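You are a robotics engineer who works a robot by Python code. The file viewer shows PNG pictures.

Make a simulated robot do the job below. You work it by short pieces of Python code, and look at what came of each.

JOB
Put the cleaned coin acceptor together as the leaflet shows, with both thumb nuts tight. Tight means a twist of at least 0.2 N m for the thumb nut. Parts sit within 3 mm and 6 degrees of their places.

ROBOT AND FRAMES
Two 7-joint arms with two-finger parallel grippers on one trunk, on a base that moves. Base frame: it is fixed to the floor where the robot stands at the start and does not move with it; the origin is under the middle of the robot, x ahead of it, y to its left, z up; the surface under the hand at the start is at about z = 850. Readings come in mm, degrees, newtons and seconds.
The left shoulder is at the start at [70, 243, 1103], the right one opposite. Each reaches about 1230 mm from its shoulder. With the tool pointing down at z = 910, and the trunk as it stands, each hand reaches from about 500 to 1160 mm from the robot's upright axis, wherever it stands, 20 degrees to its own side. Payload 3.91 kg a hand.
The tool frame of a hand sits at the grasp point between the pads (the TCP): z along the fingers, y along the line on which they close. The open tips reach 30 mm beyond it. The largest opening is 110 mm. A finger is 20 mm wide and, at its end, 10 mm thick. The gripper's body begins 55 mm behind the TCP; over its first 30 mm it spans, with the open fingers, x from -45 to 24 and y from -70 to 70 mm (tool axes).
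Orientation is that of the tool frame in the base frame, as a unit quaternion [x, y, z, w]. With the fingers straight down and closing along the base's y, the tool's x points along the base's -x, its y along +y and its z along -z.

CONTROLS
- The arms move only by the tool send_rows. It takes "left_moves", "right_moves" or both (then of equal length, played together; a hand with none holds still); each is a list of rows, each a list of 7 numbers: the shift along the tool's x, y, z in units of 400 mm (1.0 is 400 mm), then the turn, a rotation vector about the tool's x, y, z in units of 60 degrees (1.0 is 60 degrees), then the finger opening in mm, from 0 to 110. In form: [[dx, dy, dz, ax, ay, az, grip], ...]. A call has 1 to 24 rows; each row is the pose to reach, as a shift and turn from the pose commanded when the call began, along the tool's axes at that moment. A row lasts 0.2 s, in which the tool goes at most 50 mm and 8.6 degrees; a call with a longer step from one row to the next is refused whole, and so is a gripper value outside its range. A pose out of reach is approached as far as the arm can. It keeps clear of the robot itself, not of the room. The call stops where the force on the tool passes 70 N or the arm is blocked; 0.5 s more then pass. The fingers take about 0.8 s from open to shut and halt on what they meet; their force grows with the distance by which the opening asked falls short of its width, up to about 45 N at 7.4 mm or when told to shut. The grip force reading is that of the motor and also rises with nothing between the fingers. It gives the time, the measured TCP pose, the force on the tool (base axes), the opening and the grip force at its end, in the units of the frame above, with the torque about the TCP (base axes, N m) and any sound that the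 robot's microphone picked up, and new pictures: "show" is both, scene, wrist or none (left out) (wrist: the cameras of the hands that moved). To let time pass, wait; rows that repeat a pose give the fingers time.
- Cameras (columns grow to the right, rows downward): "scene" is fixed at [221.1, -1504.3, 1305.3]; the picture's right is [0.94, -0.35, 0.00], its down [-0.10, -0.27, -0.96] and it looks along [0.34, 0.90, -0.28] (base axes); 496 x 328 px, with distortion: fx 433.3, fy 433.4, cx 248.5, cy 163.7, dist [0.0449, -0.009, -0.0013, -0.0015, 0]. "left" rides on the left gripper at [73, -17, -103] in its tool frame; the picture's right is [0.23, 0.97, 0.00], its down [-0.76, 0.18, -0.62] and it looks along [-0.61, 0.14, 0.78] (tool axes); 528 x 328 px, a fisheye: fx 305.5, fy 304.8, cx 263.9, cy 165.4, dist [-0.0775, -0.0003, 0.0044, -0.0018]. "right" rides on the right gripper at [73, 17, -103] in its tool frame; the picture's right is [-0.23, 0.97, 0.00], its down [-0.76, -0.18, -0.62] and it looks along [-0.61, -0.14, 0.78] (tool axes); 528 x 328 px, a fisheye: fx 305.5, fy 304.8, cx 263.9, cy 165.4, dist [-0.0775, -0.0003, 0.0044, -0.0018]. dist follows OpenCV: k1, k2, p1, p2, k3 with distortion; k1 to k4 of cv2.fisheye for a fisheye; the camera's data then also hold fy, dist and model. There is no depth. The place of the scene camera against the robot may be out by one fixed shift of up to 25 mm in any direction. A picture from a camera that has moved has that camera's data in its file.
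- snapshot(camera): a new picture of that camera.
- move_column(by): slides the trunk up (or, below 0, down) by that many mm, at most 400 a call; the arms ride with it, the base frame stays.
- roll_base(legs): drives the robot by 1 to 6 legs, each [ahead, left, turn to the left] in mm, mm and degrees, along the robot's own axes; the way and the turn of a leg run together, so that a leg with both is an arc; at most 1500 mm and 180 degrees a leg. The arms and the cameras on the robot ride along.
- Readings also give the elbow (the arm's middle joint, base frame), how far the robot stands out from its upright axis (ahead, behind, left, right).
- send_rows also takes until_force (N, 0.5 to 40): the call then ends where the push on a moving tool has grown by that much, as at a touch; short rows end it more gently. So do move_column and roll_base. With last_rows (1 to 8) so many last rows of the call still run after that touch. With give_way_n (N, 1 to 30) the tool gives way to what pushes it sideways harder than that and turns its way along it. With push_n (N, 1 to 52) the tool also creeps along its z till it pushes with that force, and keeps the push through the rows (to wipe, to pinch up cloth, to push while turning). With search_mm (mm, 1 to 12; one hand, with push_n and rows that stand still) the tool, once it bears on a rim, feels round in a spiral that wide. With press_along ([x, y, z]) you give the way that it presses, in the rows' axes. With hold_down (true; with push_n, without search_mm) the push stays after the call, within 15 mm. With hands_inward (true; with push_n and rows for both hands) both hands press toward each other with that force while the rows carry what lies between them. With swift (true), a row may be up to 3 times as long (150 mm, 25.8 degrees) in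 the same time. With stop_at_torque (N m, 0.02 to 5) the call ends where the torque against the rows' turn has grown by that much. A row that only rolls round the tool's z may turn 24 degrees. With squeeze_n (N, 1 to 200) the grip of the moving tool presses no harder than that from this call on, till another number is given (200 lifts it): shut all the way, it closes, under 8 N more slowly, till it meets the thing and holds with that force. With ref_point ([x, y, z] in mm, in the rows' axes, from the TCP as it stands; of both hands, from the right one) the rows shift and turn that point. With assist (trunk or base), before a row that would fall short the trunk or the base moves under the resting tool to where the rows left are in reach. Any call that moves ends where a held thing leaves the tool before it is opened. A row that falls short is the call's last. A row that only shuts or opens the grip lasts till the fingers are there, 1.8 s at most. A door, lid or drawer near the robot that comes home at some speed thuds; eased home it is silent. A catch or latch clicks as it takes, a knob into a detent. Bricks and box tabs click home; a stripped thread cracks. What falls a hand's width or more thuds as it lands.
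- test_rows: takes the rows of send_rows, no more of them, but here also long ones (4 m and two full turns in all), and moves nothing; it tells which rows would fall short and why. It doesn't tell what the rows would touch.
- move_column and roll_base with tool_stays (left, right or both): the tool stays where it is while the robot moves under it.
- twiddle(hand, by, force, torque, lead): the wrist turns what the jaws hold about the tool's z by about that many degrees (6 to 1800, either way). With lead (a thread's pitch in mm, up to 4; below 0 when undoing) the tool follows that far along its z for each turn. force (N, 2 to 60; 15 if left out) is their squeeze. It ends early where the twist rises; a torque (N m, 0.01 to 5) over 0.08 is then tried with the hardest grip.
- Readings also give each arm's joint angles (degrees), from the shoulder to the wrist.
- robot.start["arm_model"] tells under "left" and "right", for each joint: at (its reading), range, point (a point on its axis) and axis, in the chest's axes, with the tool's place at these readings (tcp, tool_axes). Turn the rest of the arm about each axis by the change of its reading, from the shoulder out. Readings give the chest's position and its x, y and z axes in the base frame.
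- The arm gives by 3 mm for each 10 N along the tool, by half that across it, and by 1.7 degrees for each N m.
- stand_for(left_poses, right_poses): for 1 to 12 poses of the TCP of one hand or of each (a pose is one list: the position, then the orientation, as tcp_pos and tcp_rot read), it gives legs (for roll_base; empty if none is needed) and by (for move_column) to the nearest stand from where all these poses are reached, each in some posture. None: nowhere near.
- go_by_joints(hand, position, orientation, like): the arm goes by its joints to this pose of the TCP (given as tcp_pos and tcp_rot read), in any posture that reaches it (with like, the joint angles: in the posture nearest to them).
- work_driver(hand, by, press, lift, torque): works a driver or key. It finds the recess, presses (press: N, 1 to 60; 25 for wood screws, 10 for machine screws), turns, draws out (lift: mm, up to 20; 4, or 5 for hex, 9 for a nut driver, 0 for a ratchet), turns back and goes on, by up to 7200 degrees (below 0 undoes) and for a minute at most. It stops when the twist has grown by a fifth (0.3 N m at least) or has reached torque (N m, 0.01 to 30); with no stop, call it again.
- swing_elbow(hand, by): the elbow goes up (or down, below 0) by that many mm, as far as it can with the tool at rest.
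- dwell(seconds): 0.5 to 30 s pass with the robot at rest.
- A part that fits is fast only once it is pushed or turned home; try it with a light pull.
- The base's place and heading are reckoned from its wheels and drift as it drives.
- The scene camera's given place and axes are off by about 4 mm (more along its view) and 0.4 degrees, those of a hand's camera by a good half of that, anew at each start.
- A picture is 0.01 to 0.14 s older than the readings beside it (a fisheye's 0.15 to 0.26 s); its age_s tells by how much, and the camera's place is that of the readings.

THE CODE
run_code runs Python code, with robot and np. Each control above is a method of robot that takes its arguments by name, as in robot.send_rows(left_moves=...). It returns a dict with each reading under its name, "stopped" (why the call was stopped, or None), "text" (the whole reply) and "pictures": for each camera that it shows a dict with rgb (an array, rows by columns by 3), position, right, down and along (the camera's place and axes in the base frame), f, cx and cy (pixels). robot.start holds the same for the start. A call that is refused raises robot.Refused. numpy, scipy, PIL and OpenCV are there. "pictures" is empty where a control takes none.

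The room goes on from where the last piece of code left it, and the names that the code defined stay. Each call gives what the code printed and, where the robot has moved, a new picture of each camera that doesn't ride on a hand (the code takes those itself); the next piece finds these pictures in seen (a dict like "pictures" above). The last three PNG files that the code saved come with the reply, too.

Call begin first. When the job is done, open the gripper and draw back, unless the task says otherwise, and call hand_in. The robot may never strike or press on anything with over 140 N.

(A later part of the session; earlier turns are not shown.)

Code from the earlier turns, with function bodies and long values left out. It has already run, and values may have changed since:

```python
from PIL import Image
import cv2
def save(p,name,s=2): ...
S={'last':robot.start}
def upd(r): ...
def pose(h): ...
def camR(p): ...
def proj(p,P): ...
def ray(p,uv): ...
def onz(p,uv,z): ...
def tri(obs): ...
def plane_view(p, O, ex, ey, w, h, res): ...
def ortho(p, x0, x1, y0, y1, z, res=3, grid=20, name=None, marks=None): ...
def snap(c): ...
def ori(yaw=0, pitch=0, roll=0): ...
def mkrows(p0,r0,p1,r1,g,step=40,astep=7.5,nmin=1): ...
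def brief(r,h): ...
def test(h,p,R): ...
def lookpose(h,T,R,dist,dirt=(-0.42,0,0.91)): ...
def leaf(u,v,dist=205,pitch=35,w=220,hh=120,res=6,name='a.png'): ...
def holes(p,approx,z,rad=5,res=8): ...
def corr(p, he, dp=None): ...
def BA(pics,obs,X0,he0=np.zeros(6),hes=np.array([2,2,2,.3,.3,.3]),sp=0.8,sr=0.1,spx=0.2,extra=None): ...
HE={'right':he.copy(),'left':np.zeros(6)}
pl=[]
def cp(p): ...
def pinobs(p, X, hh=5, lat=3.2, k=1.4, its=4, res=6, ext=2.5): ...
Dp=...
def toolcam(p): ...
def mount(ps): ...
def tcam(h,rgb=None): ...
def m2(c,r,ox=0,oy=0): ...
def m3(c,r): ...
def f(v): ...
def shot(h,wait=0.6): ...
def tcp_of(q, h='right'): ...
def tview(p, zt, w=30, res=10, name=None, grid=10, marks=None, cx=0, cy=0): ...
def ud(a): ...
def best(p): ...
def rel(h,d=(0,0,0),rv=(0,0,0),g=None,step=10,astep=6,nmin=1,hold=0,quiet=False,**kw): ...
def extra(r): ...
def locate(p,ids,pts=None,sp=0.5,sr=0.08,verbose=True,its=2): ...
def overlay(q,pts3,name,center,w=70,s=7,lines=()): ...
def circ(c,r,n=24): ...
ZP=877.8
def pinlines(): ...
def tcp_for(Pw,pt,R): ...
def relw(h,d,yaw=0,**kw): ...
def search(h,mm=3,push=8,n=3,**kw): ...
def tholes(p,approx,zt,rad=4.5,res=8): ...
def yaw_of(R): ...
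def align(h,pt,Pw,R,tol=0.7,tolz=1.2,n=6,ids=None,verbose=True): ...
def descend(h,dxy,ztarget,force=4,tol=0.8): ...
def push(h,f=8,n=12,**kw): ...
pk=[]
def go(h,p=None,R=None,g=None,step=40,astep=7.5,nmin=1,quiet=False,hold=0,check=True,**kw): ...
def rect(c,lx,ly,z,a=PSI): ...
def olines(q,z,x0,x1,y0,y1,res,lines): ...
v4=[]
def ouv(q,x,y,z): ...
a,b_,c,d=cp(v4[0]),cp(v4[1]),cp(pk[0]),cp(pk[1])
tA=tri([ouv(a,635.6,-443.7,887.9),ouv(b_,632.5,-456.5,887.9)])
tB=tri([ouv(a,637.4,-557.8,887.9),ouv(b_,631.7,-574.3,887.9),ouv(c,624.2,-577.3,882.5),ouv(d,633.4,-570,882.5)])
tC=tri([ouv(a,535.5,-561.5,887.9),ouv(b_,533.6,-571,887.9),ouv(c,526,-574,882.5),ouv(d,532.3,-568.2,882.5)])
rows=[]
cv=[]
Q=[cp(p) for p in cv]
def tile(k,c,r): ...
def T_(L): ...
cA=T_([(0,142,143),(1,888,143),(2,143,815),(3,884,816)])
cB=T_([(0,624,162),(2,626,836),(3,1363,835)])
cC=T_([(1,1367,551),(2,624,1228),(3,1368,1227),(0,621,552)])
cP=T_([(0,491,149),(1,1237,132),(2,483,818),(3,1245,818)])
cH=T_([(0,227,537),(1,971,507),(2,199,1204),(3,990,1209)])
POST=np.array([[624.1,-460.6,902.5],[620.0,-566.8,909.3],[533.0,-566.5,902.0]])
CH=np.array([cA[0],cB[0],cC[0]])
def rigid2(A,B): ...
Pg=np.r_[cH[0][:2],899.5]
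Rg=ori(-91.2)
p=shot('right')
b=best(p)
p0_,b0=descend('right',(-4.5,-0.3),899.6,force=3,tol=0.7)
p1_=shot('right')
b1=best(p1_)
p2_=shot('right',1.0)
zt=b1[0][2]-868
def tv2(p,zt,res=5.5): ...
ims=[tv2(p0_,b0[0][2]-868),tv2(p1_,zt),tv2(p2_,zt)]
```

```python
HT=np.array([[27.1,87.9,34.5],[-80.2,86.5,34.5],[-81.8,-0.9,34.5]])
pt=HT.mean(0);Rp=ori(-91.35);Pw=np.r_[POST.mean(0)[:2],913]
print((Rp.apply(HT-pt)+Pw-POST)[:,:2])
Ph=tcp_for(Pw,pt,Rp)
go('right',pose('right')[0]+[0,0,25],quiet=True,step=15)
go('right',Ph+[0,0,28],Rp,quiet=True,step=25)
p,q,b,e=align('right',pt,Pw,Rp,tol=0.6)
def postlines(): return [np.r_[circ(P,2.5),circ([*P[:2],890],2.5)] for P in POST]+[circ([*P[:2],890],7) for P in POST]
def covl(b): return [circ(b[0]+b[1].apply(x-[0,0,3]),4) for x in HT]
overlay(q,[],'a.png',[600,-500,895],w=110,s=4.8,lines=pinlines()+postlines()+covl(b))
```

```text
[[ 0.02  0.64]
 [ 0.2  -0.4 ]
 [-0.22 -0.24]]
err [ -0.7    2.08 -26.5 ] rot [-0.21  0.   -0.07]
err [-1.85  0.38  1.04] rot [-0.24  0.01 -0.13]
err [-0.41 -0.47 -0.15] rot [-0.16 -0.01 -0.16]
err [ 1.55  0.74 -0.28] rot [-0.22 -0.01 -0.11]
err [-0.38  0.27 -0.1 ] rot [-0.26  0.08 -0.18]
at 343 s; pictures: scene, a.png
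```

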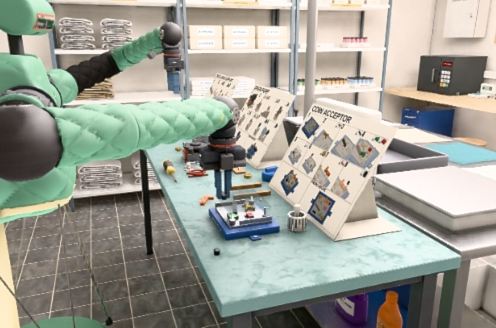

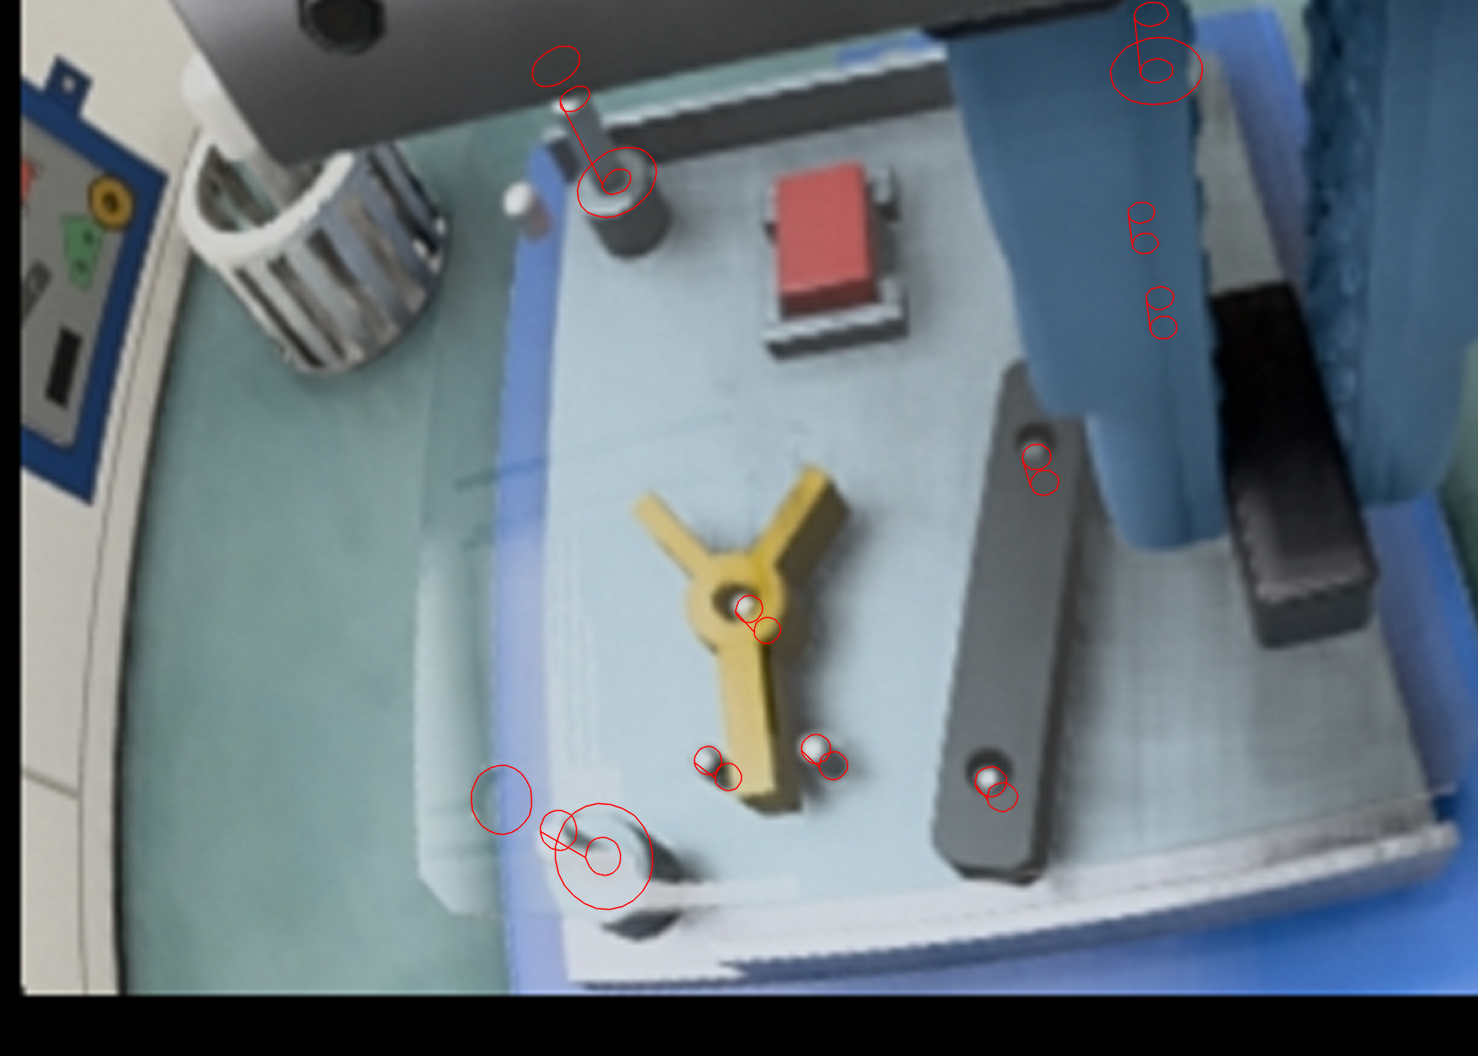

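```python
r=relw('right',(-0.3,0.2,-8.5),step=0.7,until_force=2.5)
p=shot('right');q=cp(p);b=tcp_of(q);print(b[0]+b[1].apply(HT)-POST,S['last']['right_mean force'],S['last']['right_torque'])
overlay(q,[],'a.png',[600,-500,895],w=110,s=4.8,lines=pinlines()+postlines()+covl(b))
```

```text
right t345.6 pos [ 534.4 -484.9  939.2] ypr [-91.13  -0.24   0.08] F [0.6, -0.4, -0.9] T [-0.04, 0.01, 0.06] open 10.8 gf 37.2 stop None 
[[ 0.3   1.33  1.91]
 [ 0.94  0.27 -5.27]
 [ 0.53  0.05  1.75]] [0.52, -0.07, -0.64] [0.01, -0.03, 0.07]
at 346 s; pictures: scene, a.png
```

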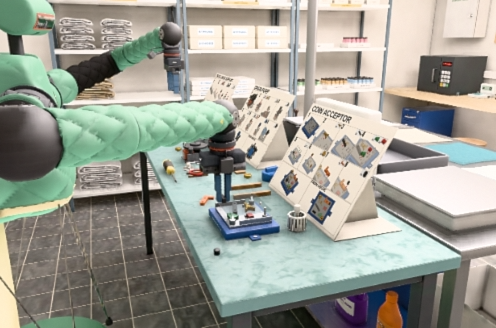

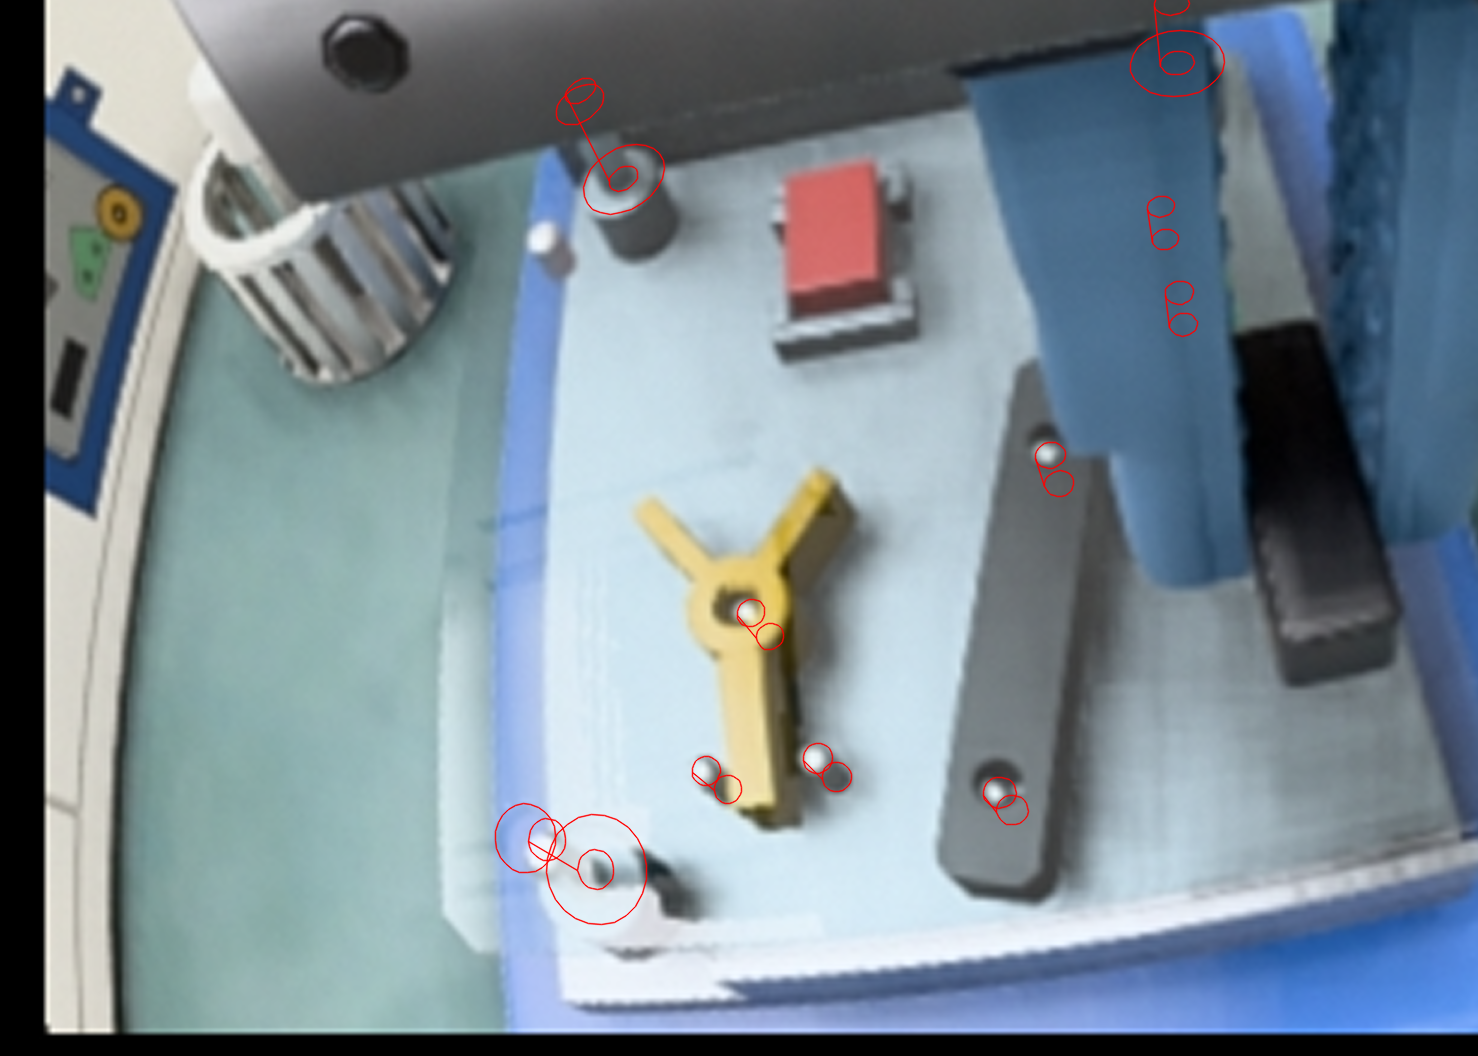

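```python
relw('right',(-0.5,-0.6,-0.5),quiet=True)
r=relw('right',(0,0,-17),step=0.75,until_force=3)
p=shot('right');q=cp(p);b=tcp_of(q);print(b[0]+b[1].apply(HT)-POST,b[0],S['last']['right_mean force'],S['last']['right_torque'])
overlay(q,[],'a.png',[600,-500,895],w=110,s=4.8,lines=postlines()+covl(b))
Image.fromarray(np.hstack([tv2(p2_,31.5),tv2(p,31.5)])).save('b.png')
```

```text
right t348.8 pos [ 535. -484.  934.] ypr [-91.3   -0.25   0.24] F [1.2, -0.7, 0.1] T [-0.02, 0.0, 0.02] open 10.8 gf 36.9 stop stopped in row 8 (right hand): the force on the tool changed by as much as was asked; the commanded pose now lies on the row's line, as far along as the tool got 
[[  0.1    2.03  -2.96]
 [  0.45   0.99 -10.17]
 [  0.04   1.    -3.23]] [ 535.59 -483.86  933.58] [3.41, -0.64, -0.52] [0.0, -0.09, 0.02]
at 349 s; pictures: scene, a.png, b.png
```

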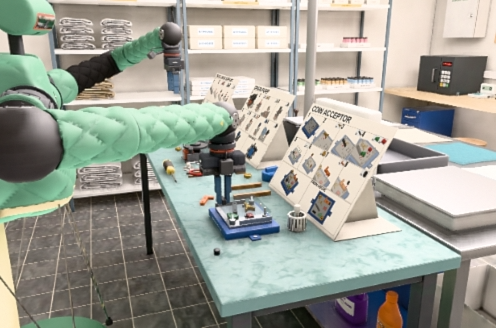

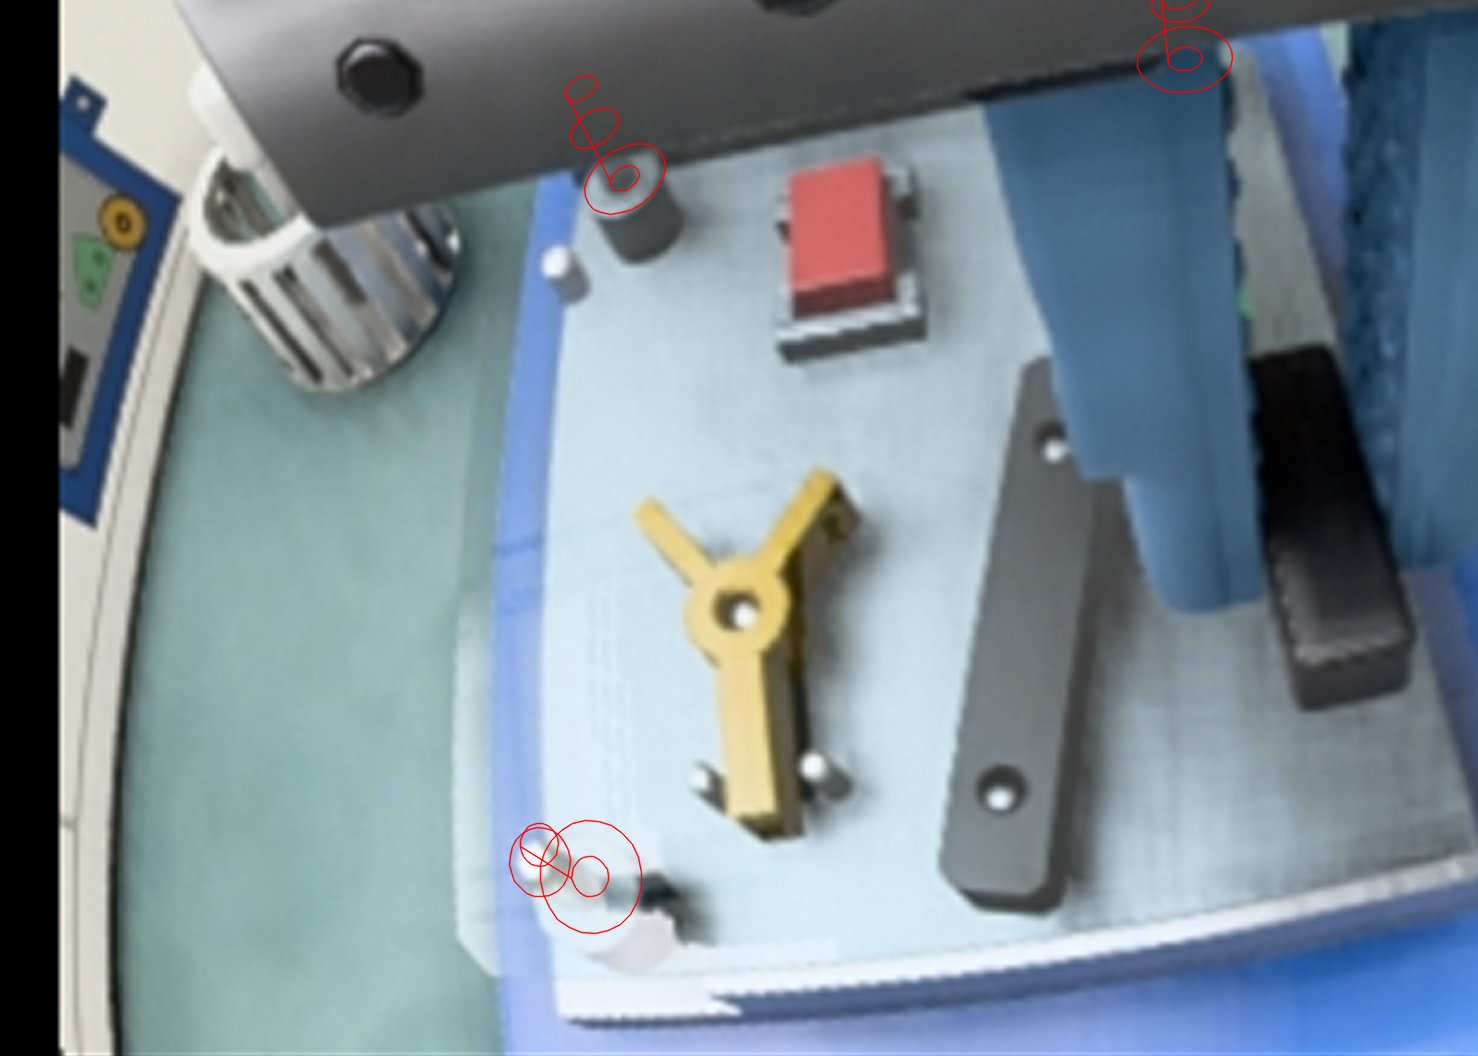

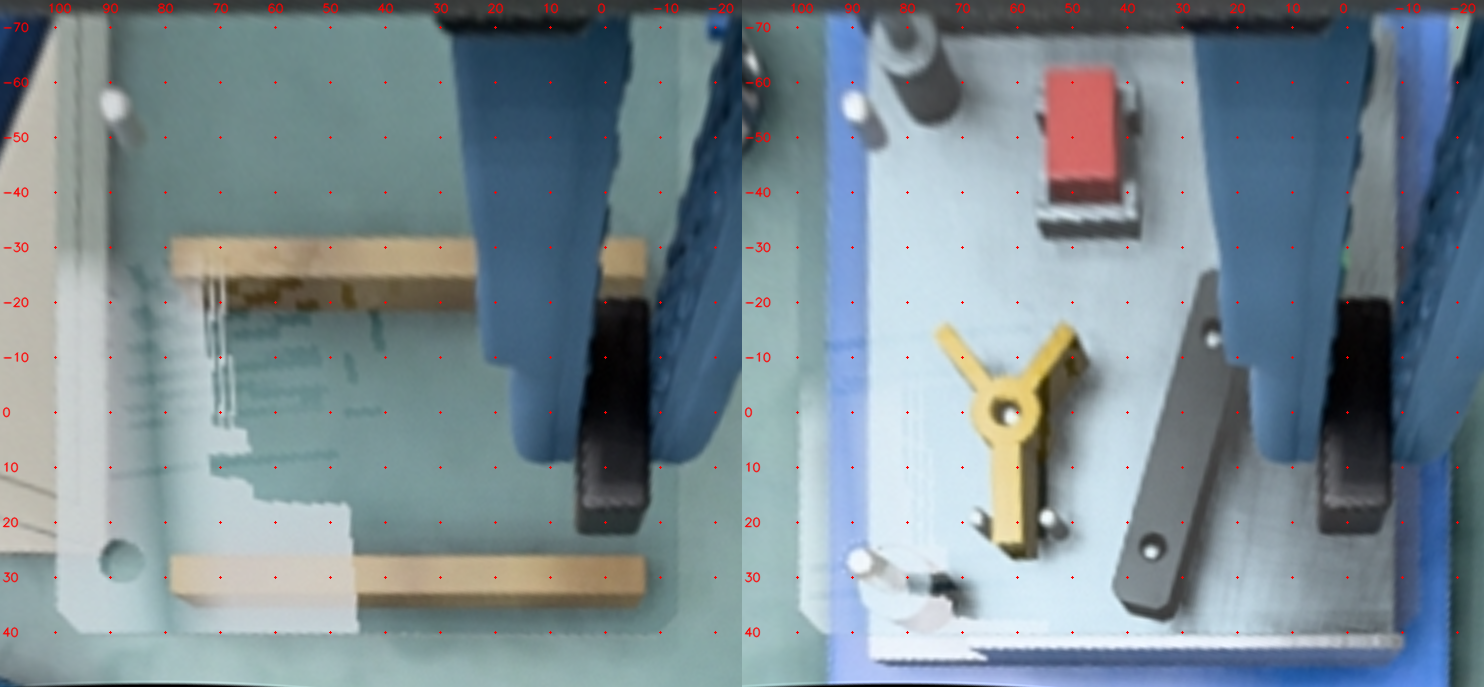

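```python
relw('right',(0.8,-0.2,0),quiet=True,hold=2);print(S['last']['right_mean force'])
r=relw('right',(0,0,-12),step=0.75,until_force=5)
p=shot('right');q=cp(p);b=tcp_of(q);print(b[0]+b[1].apply(HT)-POST,b[0],S['last']['right_mean force'],S['last']['right_torque'])
Image.fromarray(np.hstack([tv2(p2_,31.5),tv2(p,31.5)])).save('b.png')
```

```text
[3.01, 0.61, -0.55]
right t353.3 pos [ 537.1 -485.   926.2] ypr [-91.46  -0.24  -0.08] F [-1.9, 2.2, -0.2] T [0.02, 0.07, -0.06] open 10.8 gf 37.6 stop stopped in row 14 (right hand): the force on the tool changed by as much as was asked; the commanded pose now lies on the row's line, as far along as the tool got 
[[  1.59   0.81 -10.97]
 [  1.7   -0.23 -18.22]
 [  1.29  -0.02 -10.79]] [ 537.21 -484.91  926.06] [-2.05, 1.63, 0.26] [0.02, 0.07, -0.04]
at 354 s; pictures: scene, b.png
```

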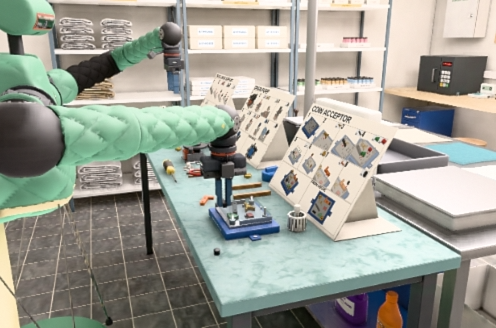

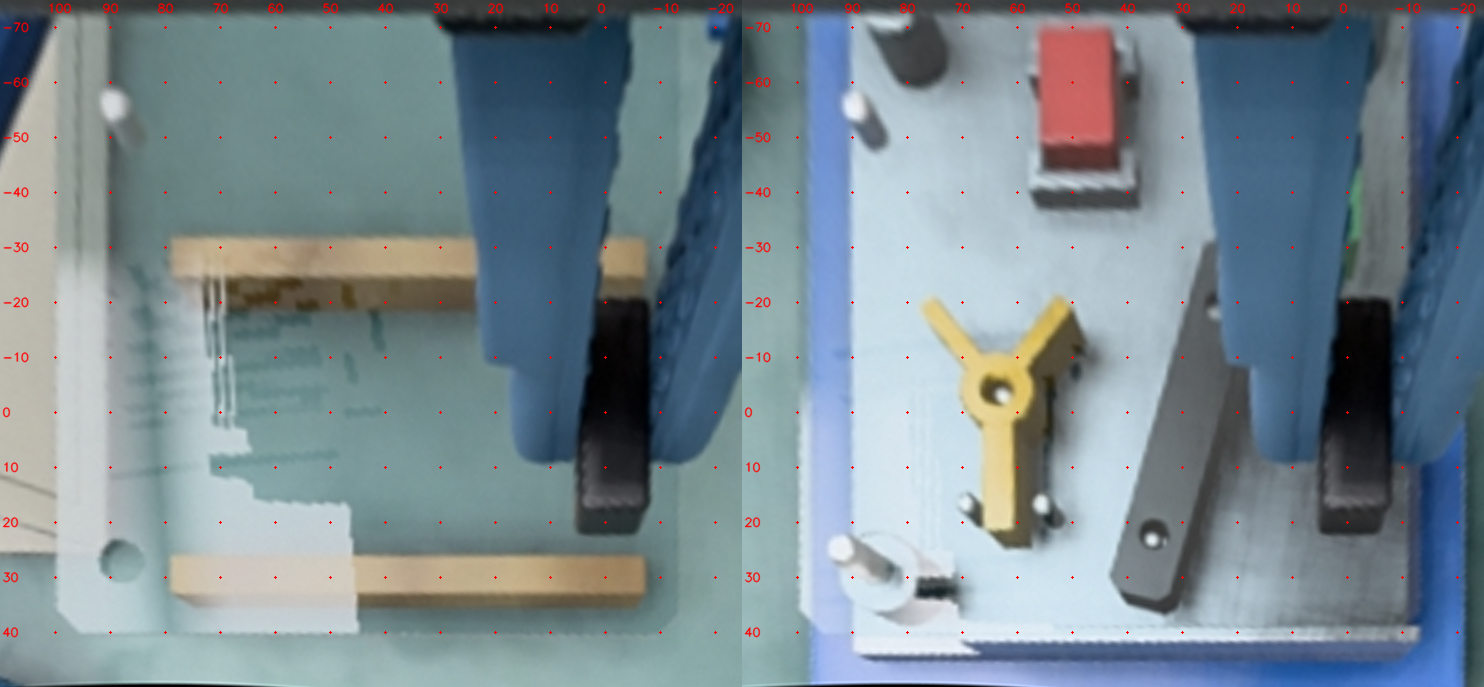

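```python
relw('right',(-0.5,0.3,0),quiet=True)
push('right',6,8)
p=shot('right');b=best(p);print(b[0],S['last']['right_mean force'],S['last']['right_torque'])
rel('right',(0,0,-1.2),quiet=True)
rel('right',g=20,hold=1,quiet=True)
rel('right',(0,0,-20),step=4,quiet=True)
rel('right',(0,0,-30),step=15,quiet=True)
v5=[]
for yaw,pitch in [(-45,10),(0,-12),(60,15)]:
    R=ori(yaw,pitch);P=lookpose('right',[575,-515,890],R,225,(-0.45,-0.03,0.89));P[2]=max(P[2],975);go('right',P,R,g=110,quiet=True);v5.append(shot('right'))
for k,n in enumerate('abc'): ortho(cp(v5[k]),510,650,-595,-435,893.5,7,10,n+'.png',marks=POST)
```

```text
right t356.2 pos [ 537.9 -484.3  925.2] ypr [-91.3   -0.08   0.08] F [1.0, 0.0, 4.9] T [0.21, -0.01, -0.05] open 10.8 gf 36.9 stop None 
[ 537.93 -484.22  924.62] [0.44, -0.11, 4.79] [0.21, -0.17, -0.07]
at 369 s; pictures: scene, a.png, b.png, c.png
```

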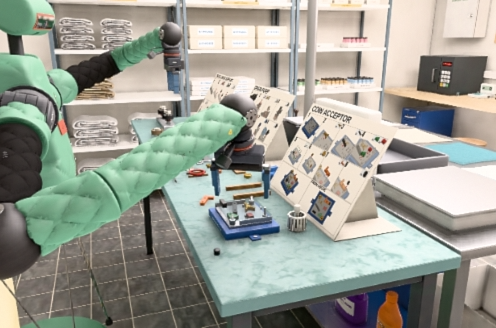

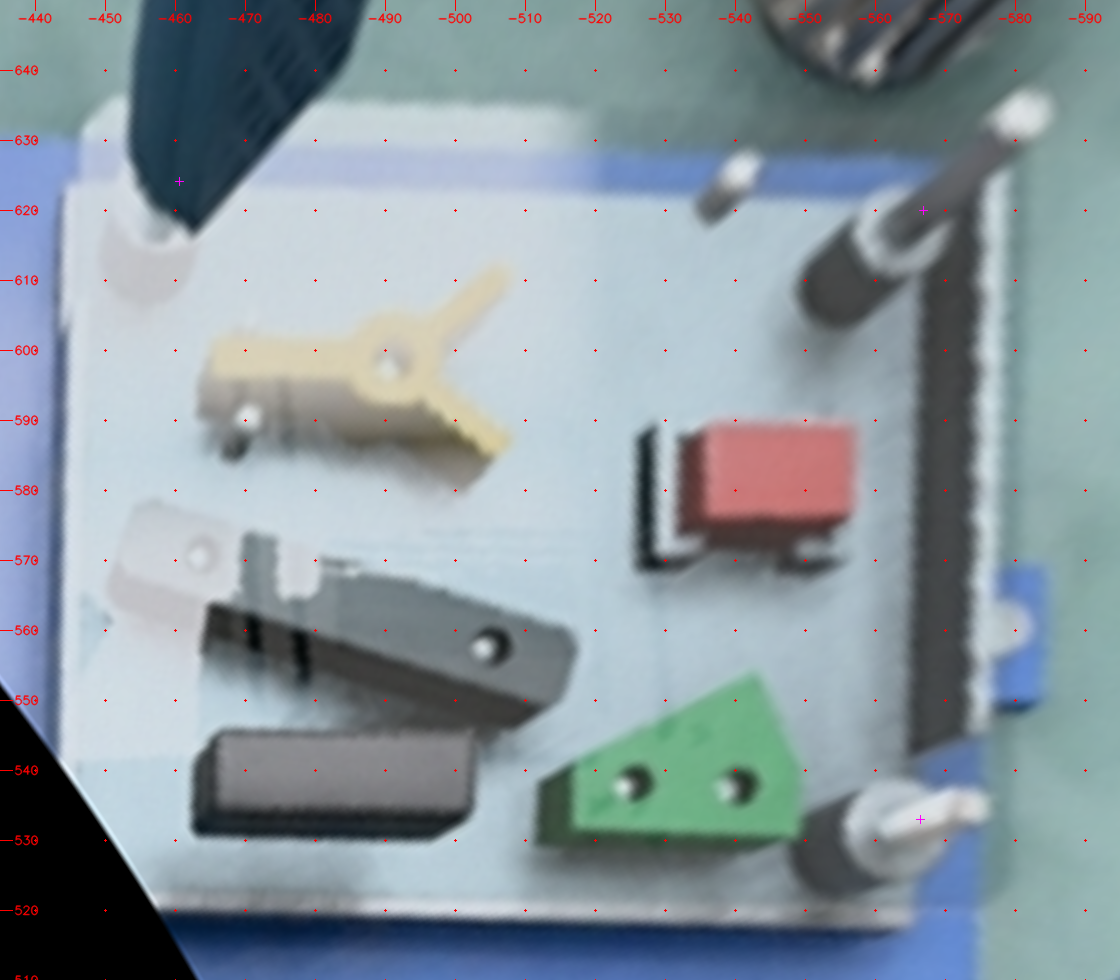

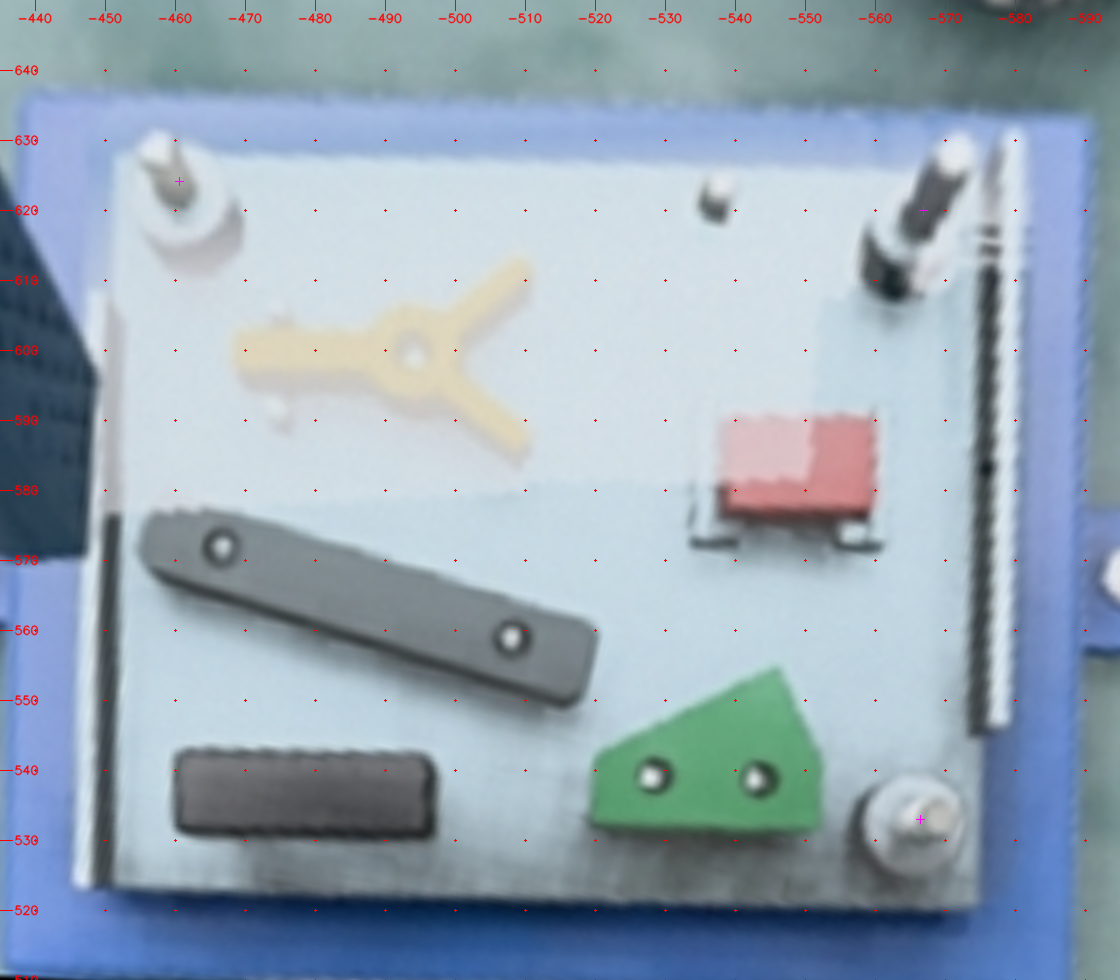

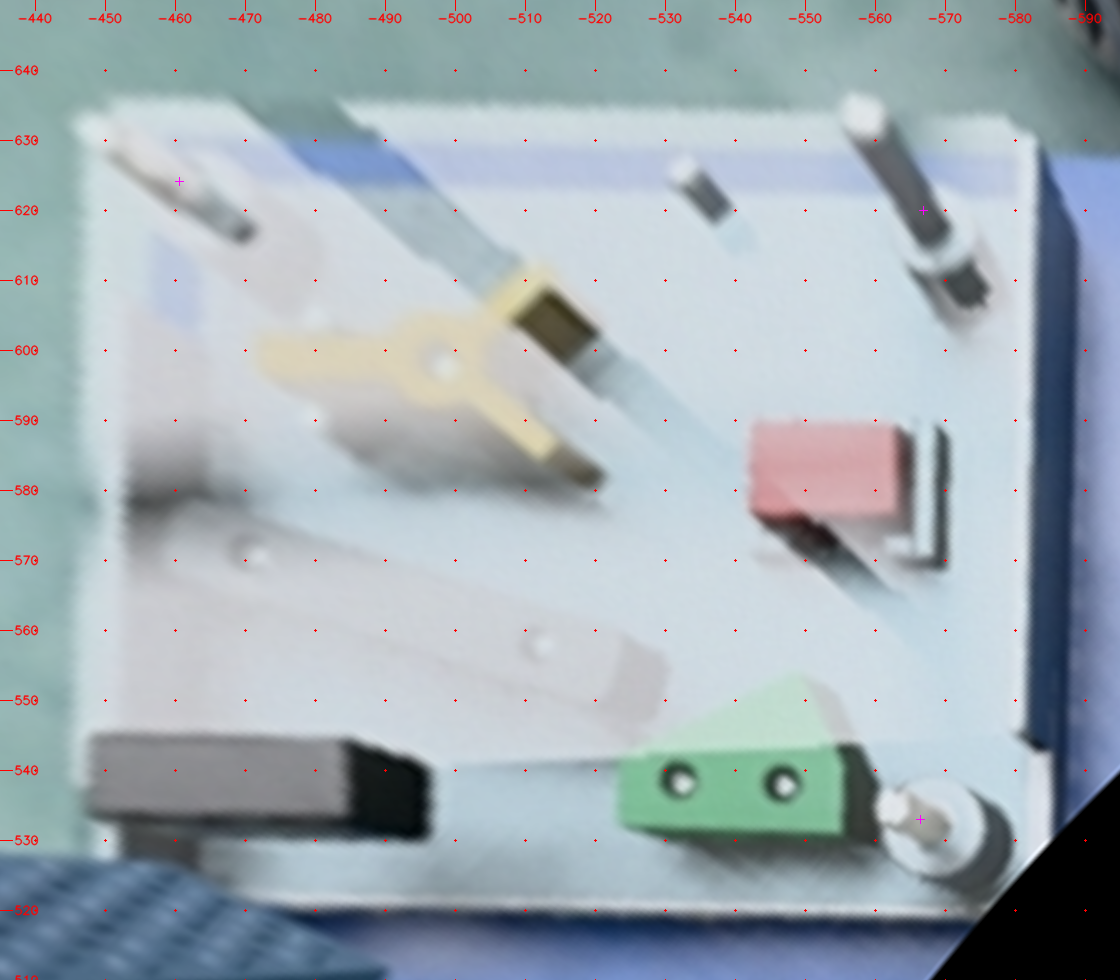

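```python
Q=[cp(p) for p in v5]
cpin=tri([ouv(Q[0],625.7,-540.8,893.5),ouv(Q[1],622.8,-537.7,893.5),ouv(Q[2],625.6,-532.5,893.5)]);print('pin',cpin)
print('handle',tri([ouv(Q[0],540,-484.3,893.5),ouv(Q[1],536.8,-478.4,893.5),ouv(Q[2],539,-466,893.5)]))
go('right',[620,-400,1000],ori(0,0),quiet=True)
nv=[]
for yaw,pitch,dist in [(0,-12,190),(0,35,210),(50,10,200)]:
    R=ori(yaw,pitch);P=lookpose('right',[725,-163.5,858],R,dist,(-0.45,-0.05,0.89));P[2]=max(P[2],940);print(P);go('right',P,R,g=70,quiet=True);nv.append(shot('right'))
Image.fromarray(np.hstack([ortho(cp(p),690,750,-185,-142,863,11,5) for p in nv])).save('a.png')
q=cp(nv[1]);print(q['position']);overlay(q,[],'b.png',[725,-163.5,858],w=35,s=12)
```

```text
pin (array([ 620.38, -536.7 ,  899.72]), [0.49, 0.79, 0.33])
handle (array([ 535.83, -479.86,  906.17]), [0.64, 0.68, 0.24])
[ 726.45 -170.99  940.  ]
[ 659.   -169.98  940.  ]
[ 711.11 -190.92  940.  ]
[ 539.85 -155.88  983.94]
at 380 s; pictures: scene, a.png, b.png
```

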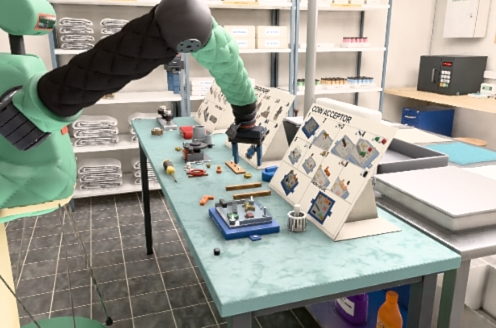

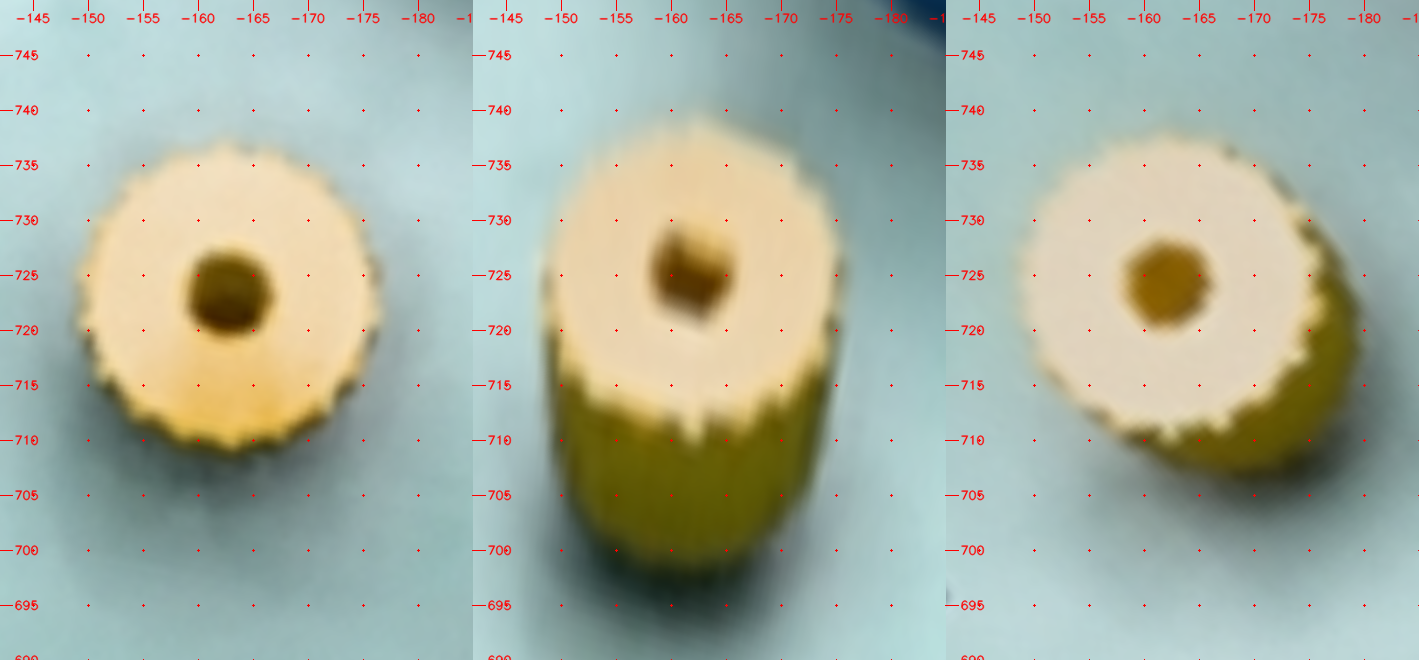

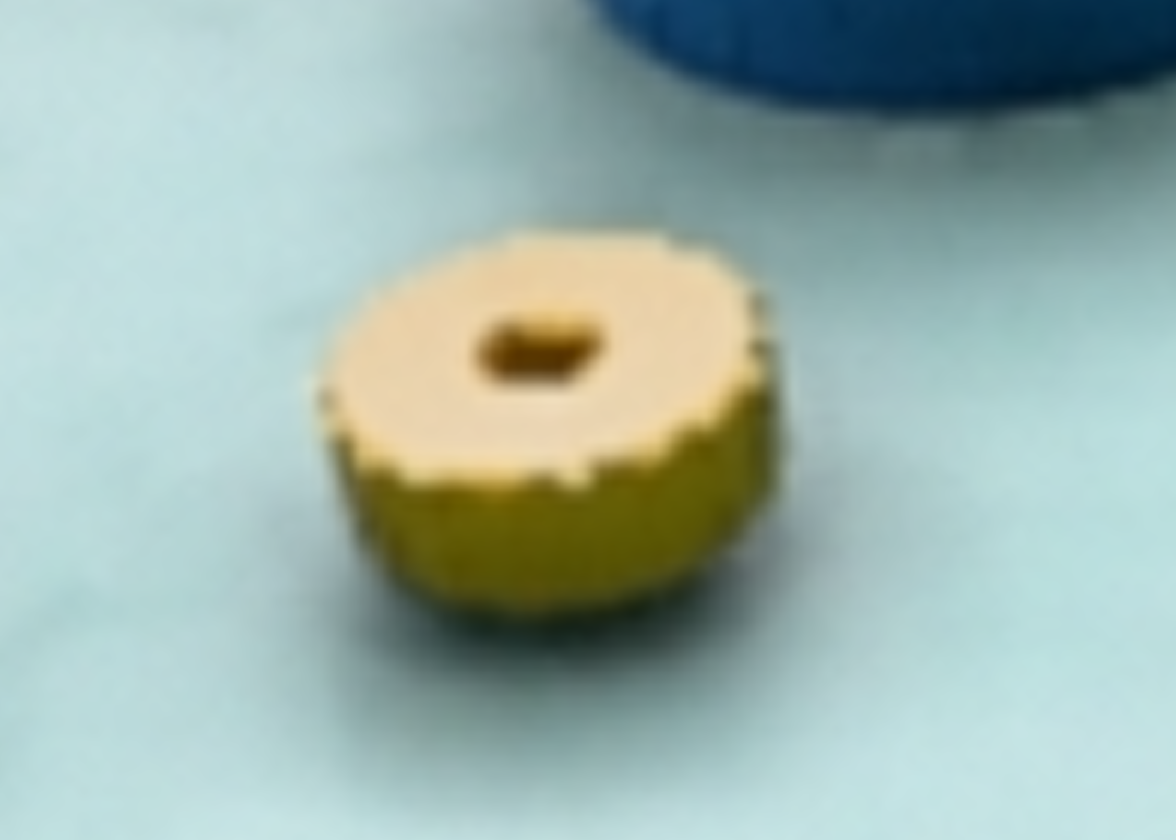

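```python
ZN=864.4
def disc(p,c0,zt,r0=13.2,w=4,res=8,skip=None):
    # hole of the nut: dark/saturated blob in the blue channel
    t=tcam(p['hand'],p['rgb']);t['rgb']=np.repeat(p['rgb'][...,2:3],3,2).copy();return holes(t,[c0],zt,6,res)[0]
Pg=np.array([723,-162.7,884.5]);Rg=ori(0)
go('right',Pg+[0,0,60],Rg,g=42,quiet=True)
go('right',Pg+[0,0,16],Rg,step=15,quiet=True)
p=shot('right');b=best(p);zt=b[0][2]-ZN;c=disc(p,(0,0),zt);print(b[0],zt,c)
i0=tview(p,zt,w=25,res=13,grid=5,marks=[c])
p,b=descend('right',c,884.5)
zt=b[0][2]-ZN;c=disc(p,(0,0),zt);print(zt,c)
Image.fromarray(np.hstack([i0,tview(p,zt,w=25,res=13,grid=5,marks=[c])])).save('a.png')
```

```text
[ 722.33 -165.03  901.7 ] 37.3011290034118 [-1.78  1.97]
at [ 724.58 -160.75  884.6 ]
20.199402256014082 [ 0.89 -1.32]
at 388 s; pictures: scene, a.png
```

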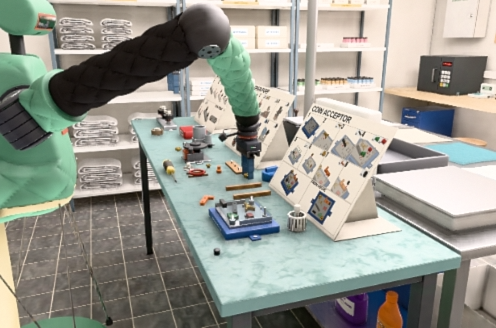

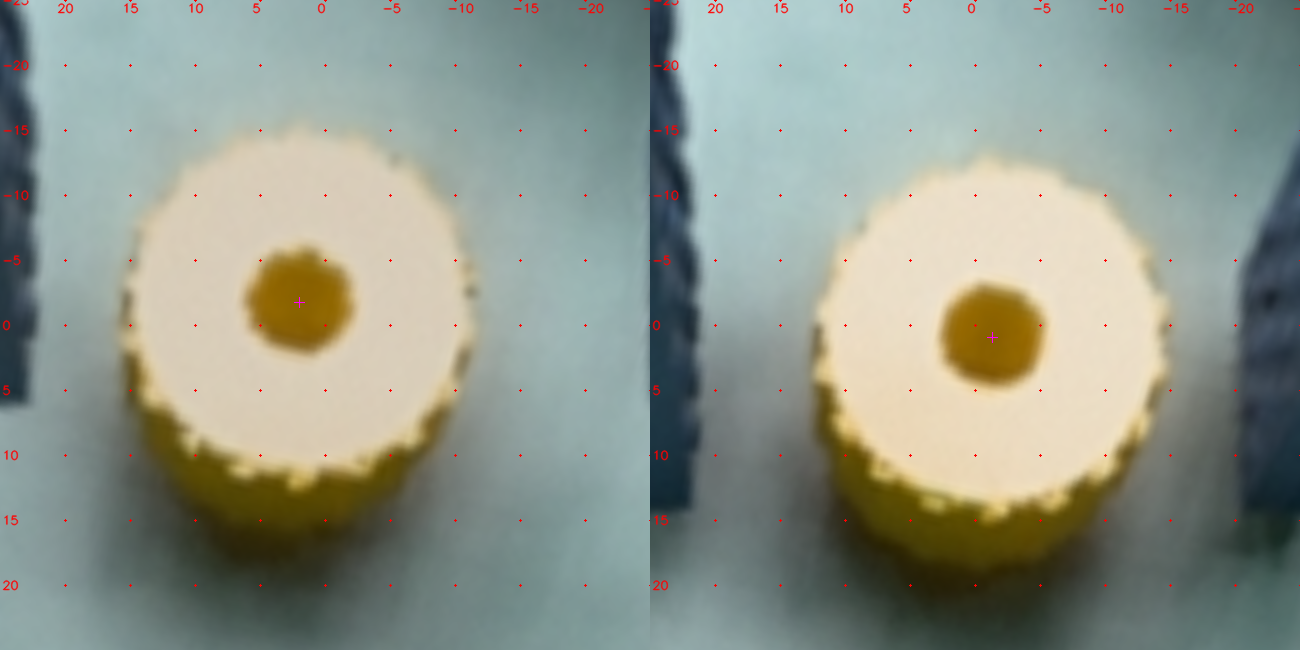

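```python
def centre(h,ztop,ztcp,fn,tolx=0.45,toly=0.9,n=7,c0=(0,0),tgt=(0,0)):
    c=np.array(c0,float)
    for it in range(n):
        p=shot(h,0.5);b=best(p);zt=b[0][2]-ztop;c=fn(p,c0,zt);e=c-tgt;print('c',c,'z',b[0][2])
        if (abs(e[0])<tolx and abs(e[1])<toly and abs(b[0][2]-ztcp)<1) or it==n-1: break
        rel(h,(e[0]*0.9,e[1]*0.9,(b[0][2]-ztcp)*0.7),quiet=True)
    return p,b,c
p,b,c=centre('right',ZN,884.5,disc)
rel('right',g=0,squeeze_n=30,hold=2)
p=shot('right');b=best(p);zt=b[0][2]-ZN;c=disc(p,(0,0),zt);print(b[0],zt,c)
i1=tview(p,zt,w=25,res=13,grid=5,marks=[c])
rel('right',(0,0,-70),step=12,quiet=True)
p=shot('right');c=disc(p,(0,0),zt);print(c)
Image.fromarray(np.hstack([i1,tview(p,zt,w=25,res=13,grid=5,marks=[c])])).save('a.png')
```

```text
c [ 0.93 -1.33] z 884.6017553946475
c [ 1.   -0.54] z 883.1824206055186
c [-1.26 -0.38] z 885.067550796093
c [-0.02  0.73] z 885.1144576022087
right t392.8 pos [ 723.2 -163.7  885.4] ypr [ 0.11 -0.11 -0.34] F [0.1, -0.1, -0.6] T [0.02, 0.01, -0.02] open 24.6 gf 25.8 stop None 
[ 723.7  -163.5   885.19] 20.793698930869937 [-0.27 -0.4 ]
[-0.27 -0.39]
at 396 s; pictures: scene, a.png
```

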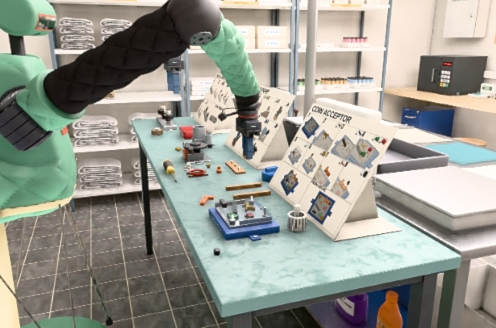

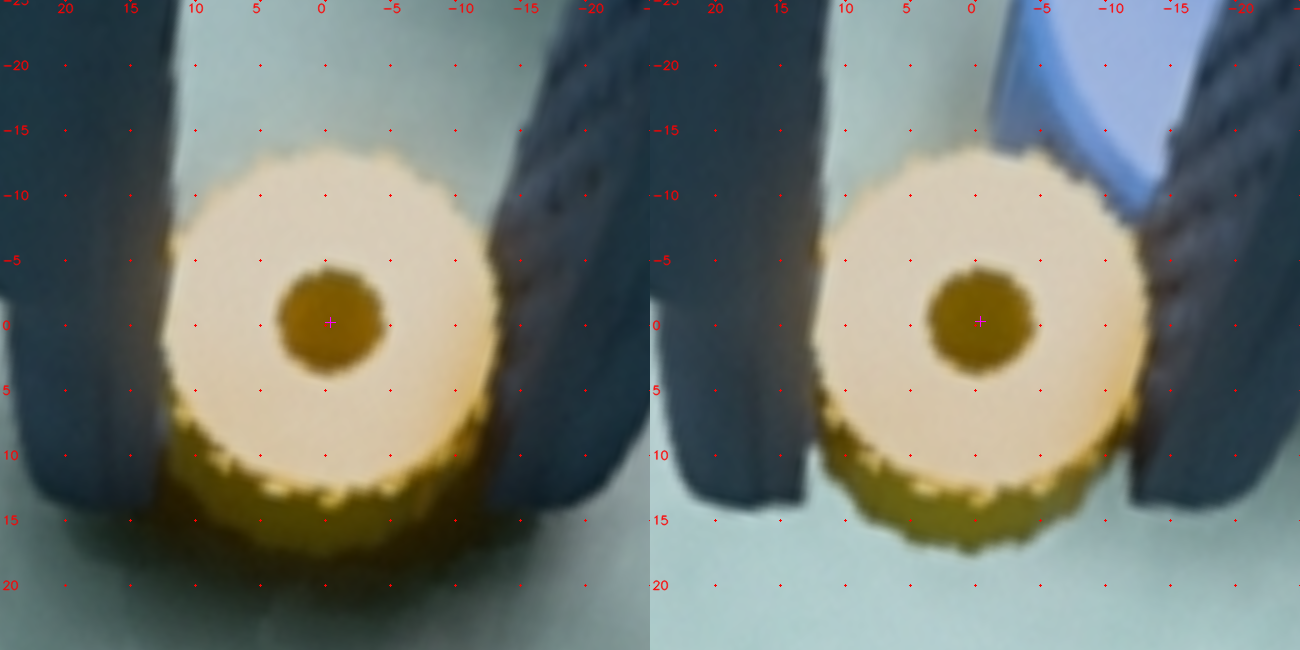

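```python
pt=np.array([-0.2,-0.35,34.7]);Rp=ori(90);Pw=np.r_[POST[2][:2],906]
Ph=tcp_for(Pw,pt,Rp)
go('right',pose('right')[0]+[-20,0,25],quiet=True)
go('right',[600,-400,985],ori(45),quiet=True)
go('right',Ph+[0,0,40],Rp,quiet=True)
go('right',Ph+[0,0,8],Rp,step=15,quiet=True)
p,q,b,e=align('right',pt,Pw,Rp,tol=0.55)
print(S['last']['text'])
overlay(q,[b[0]+b[1].apply(pt)],'a.png',Pw,w=80,s=6,lines=pinlines()+postlines())
```

```text
err [ 0.45 -1.53 -8.9 ] rot [ 0.3   0.31 -0.24]
err [-1.54 -0.01  2.04] rot [ 0.05 -0.36  0.08]
err [ 0.65 -0.51 -0.75] rot [-0.29  0.12  0.12]
err [-1.14  0.67  0.61] rot [ 0.16 -0.08  0.2 ]
err [ 0.84 -2.09 -0.66] rot [ 0.05 -0.03  0.18]
err [-0.27  0.57 -0.63] rot [ 0.17 -0.1   0.13]
clock: 409.0
left_tcp_pos: [560.5, 248.7, 1136.4]
left_tcp_rot: [0.002, 1.0, 0.001, 0.0]
left_force: [-0.2, -0.1, 0.0]
left_mean force: [-0.21, 0.01, 0.2]
left_torque: [0.01, 0.01, 0.0]
left_opening: 110.0
left_gripper_force: 0.1
left_joint angles: [106.2, 60.1, -80.5, 127.1, 110.9, -103.4, 70.0]
left_elbow: [357.0, 694.9, 1199.7]
right_tcp_pos: [532.7, -566.3, 941.8]
right_tcp_rot: [-0.706, 0.708, -0.001, 0.0]
right_force: [-0.3, -0.2, 0.5]
right_mean force: [-0.08, -0.17, -0.69]
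right_torque: [0.02, -0.01, 0.0]
right_opening: 24.3
right_gripper_force: 25.6
right_joint angles: [-33.6, 84.8, 39.5, 123.5, 89.2, -97.1, -59.5]
right_elbow: [80.7, -780.0, 1071.6]
trunk travel left (down, up): [-555.0, 385.0]
robot x, y, heading: [1.2, 2.5, 0.3]
stands out: [618.0, 270.0, 774.0, 870.0]
chest position: [6.6, -2.0, 1108.8]
chest axes: [[1.0, 0.0, -0.0062], [0.0, 1.0, 0.0015], [0.0062, -0.0015, 1.0]]
at 409 s; pictures: scene, a.png
```

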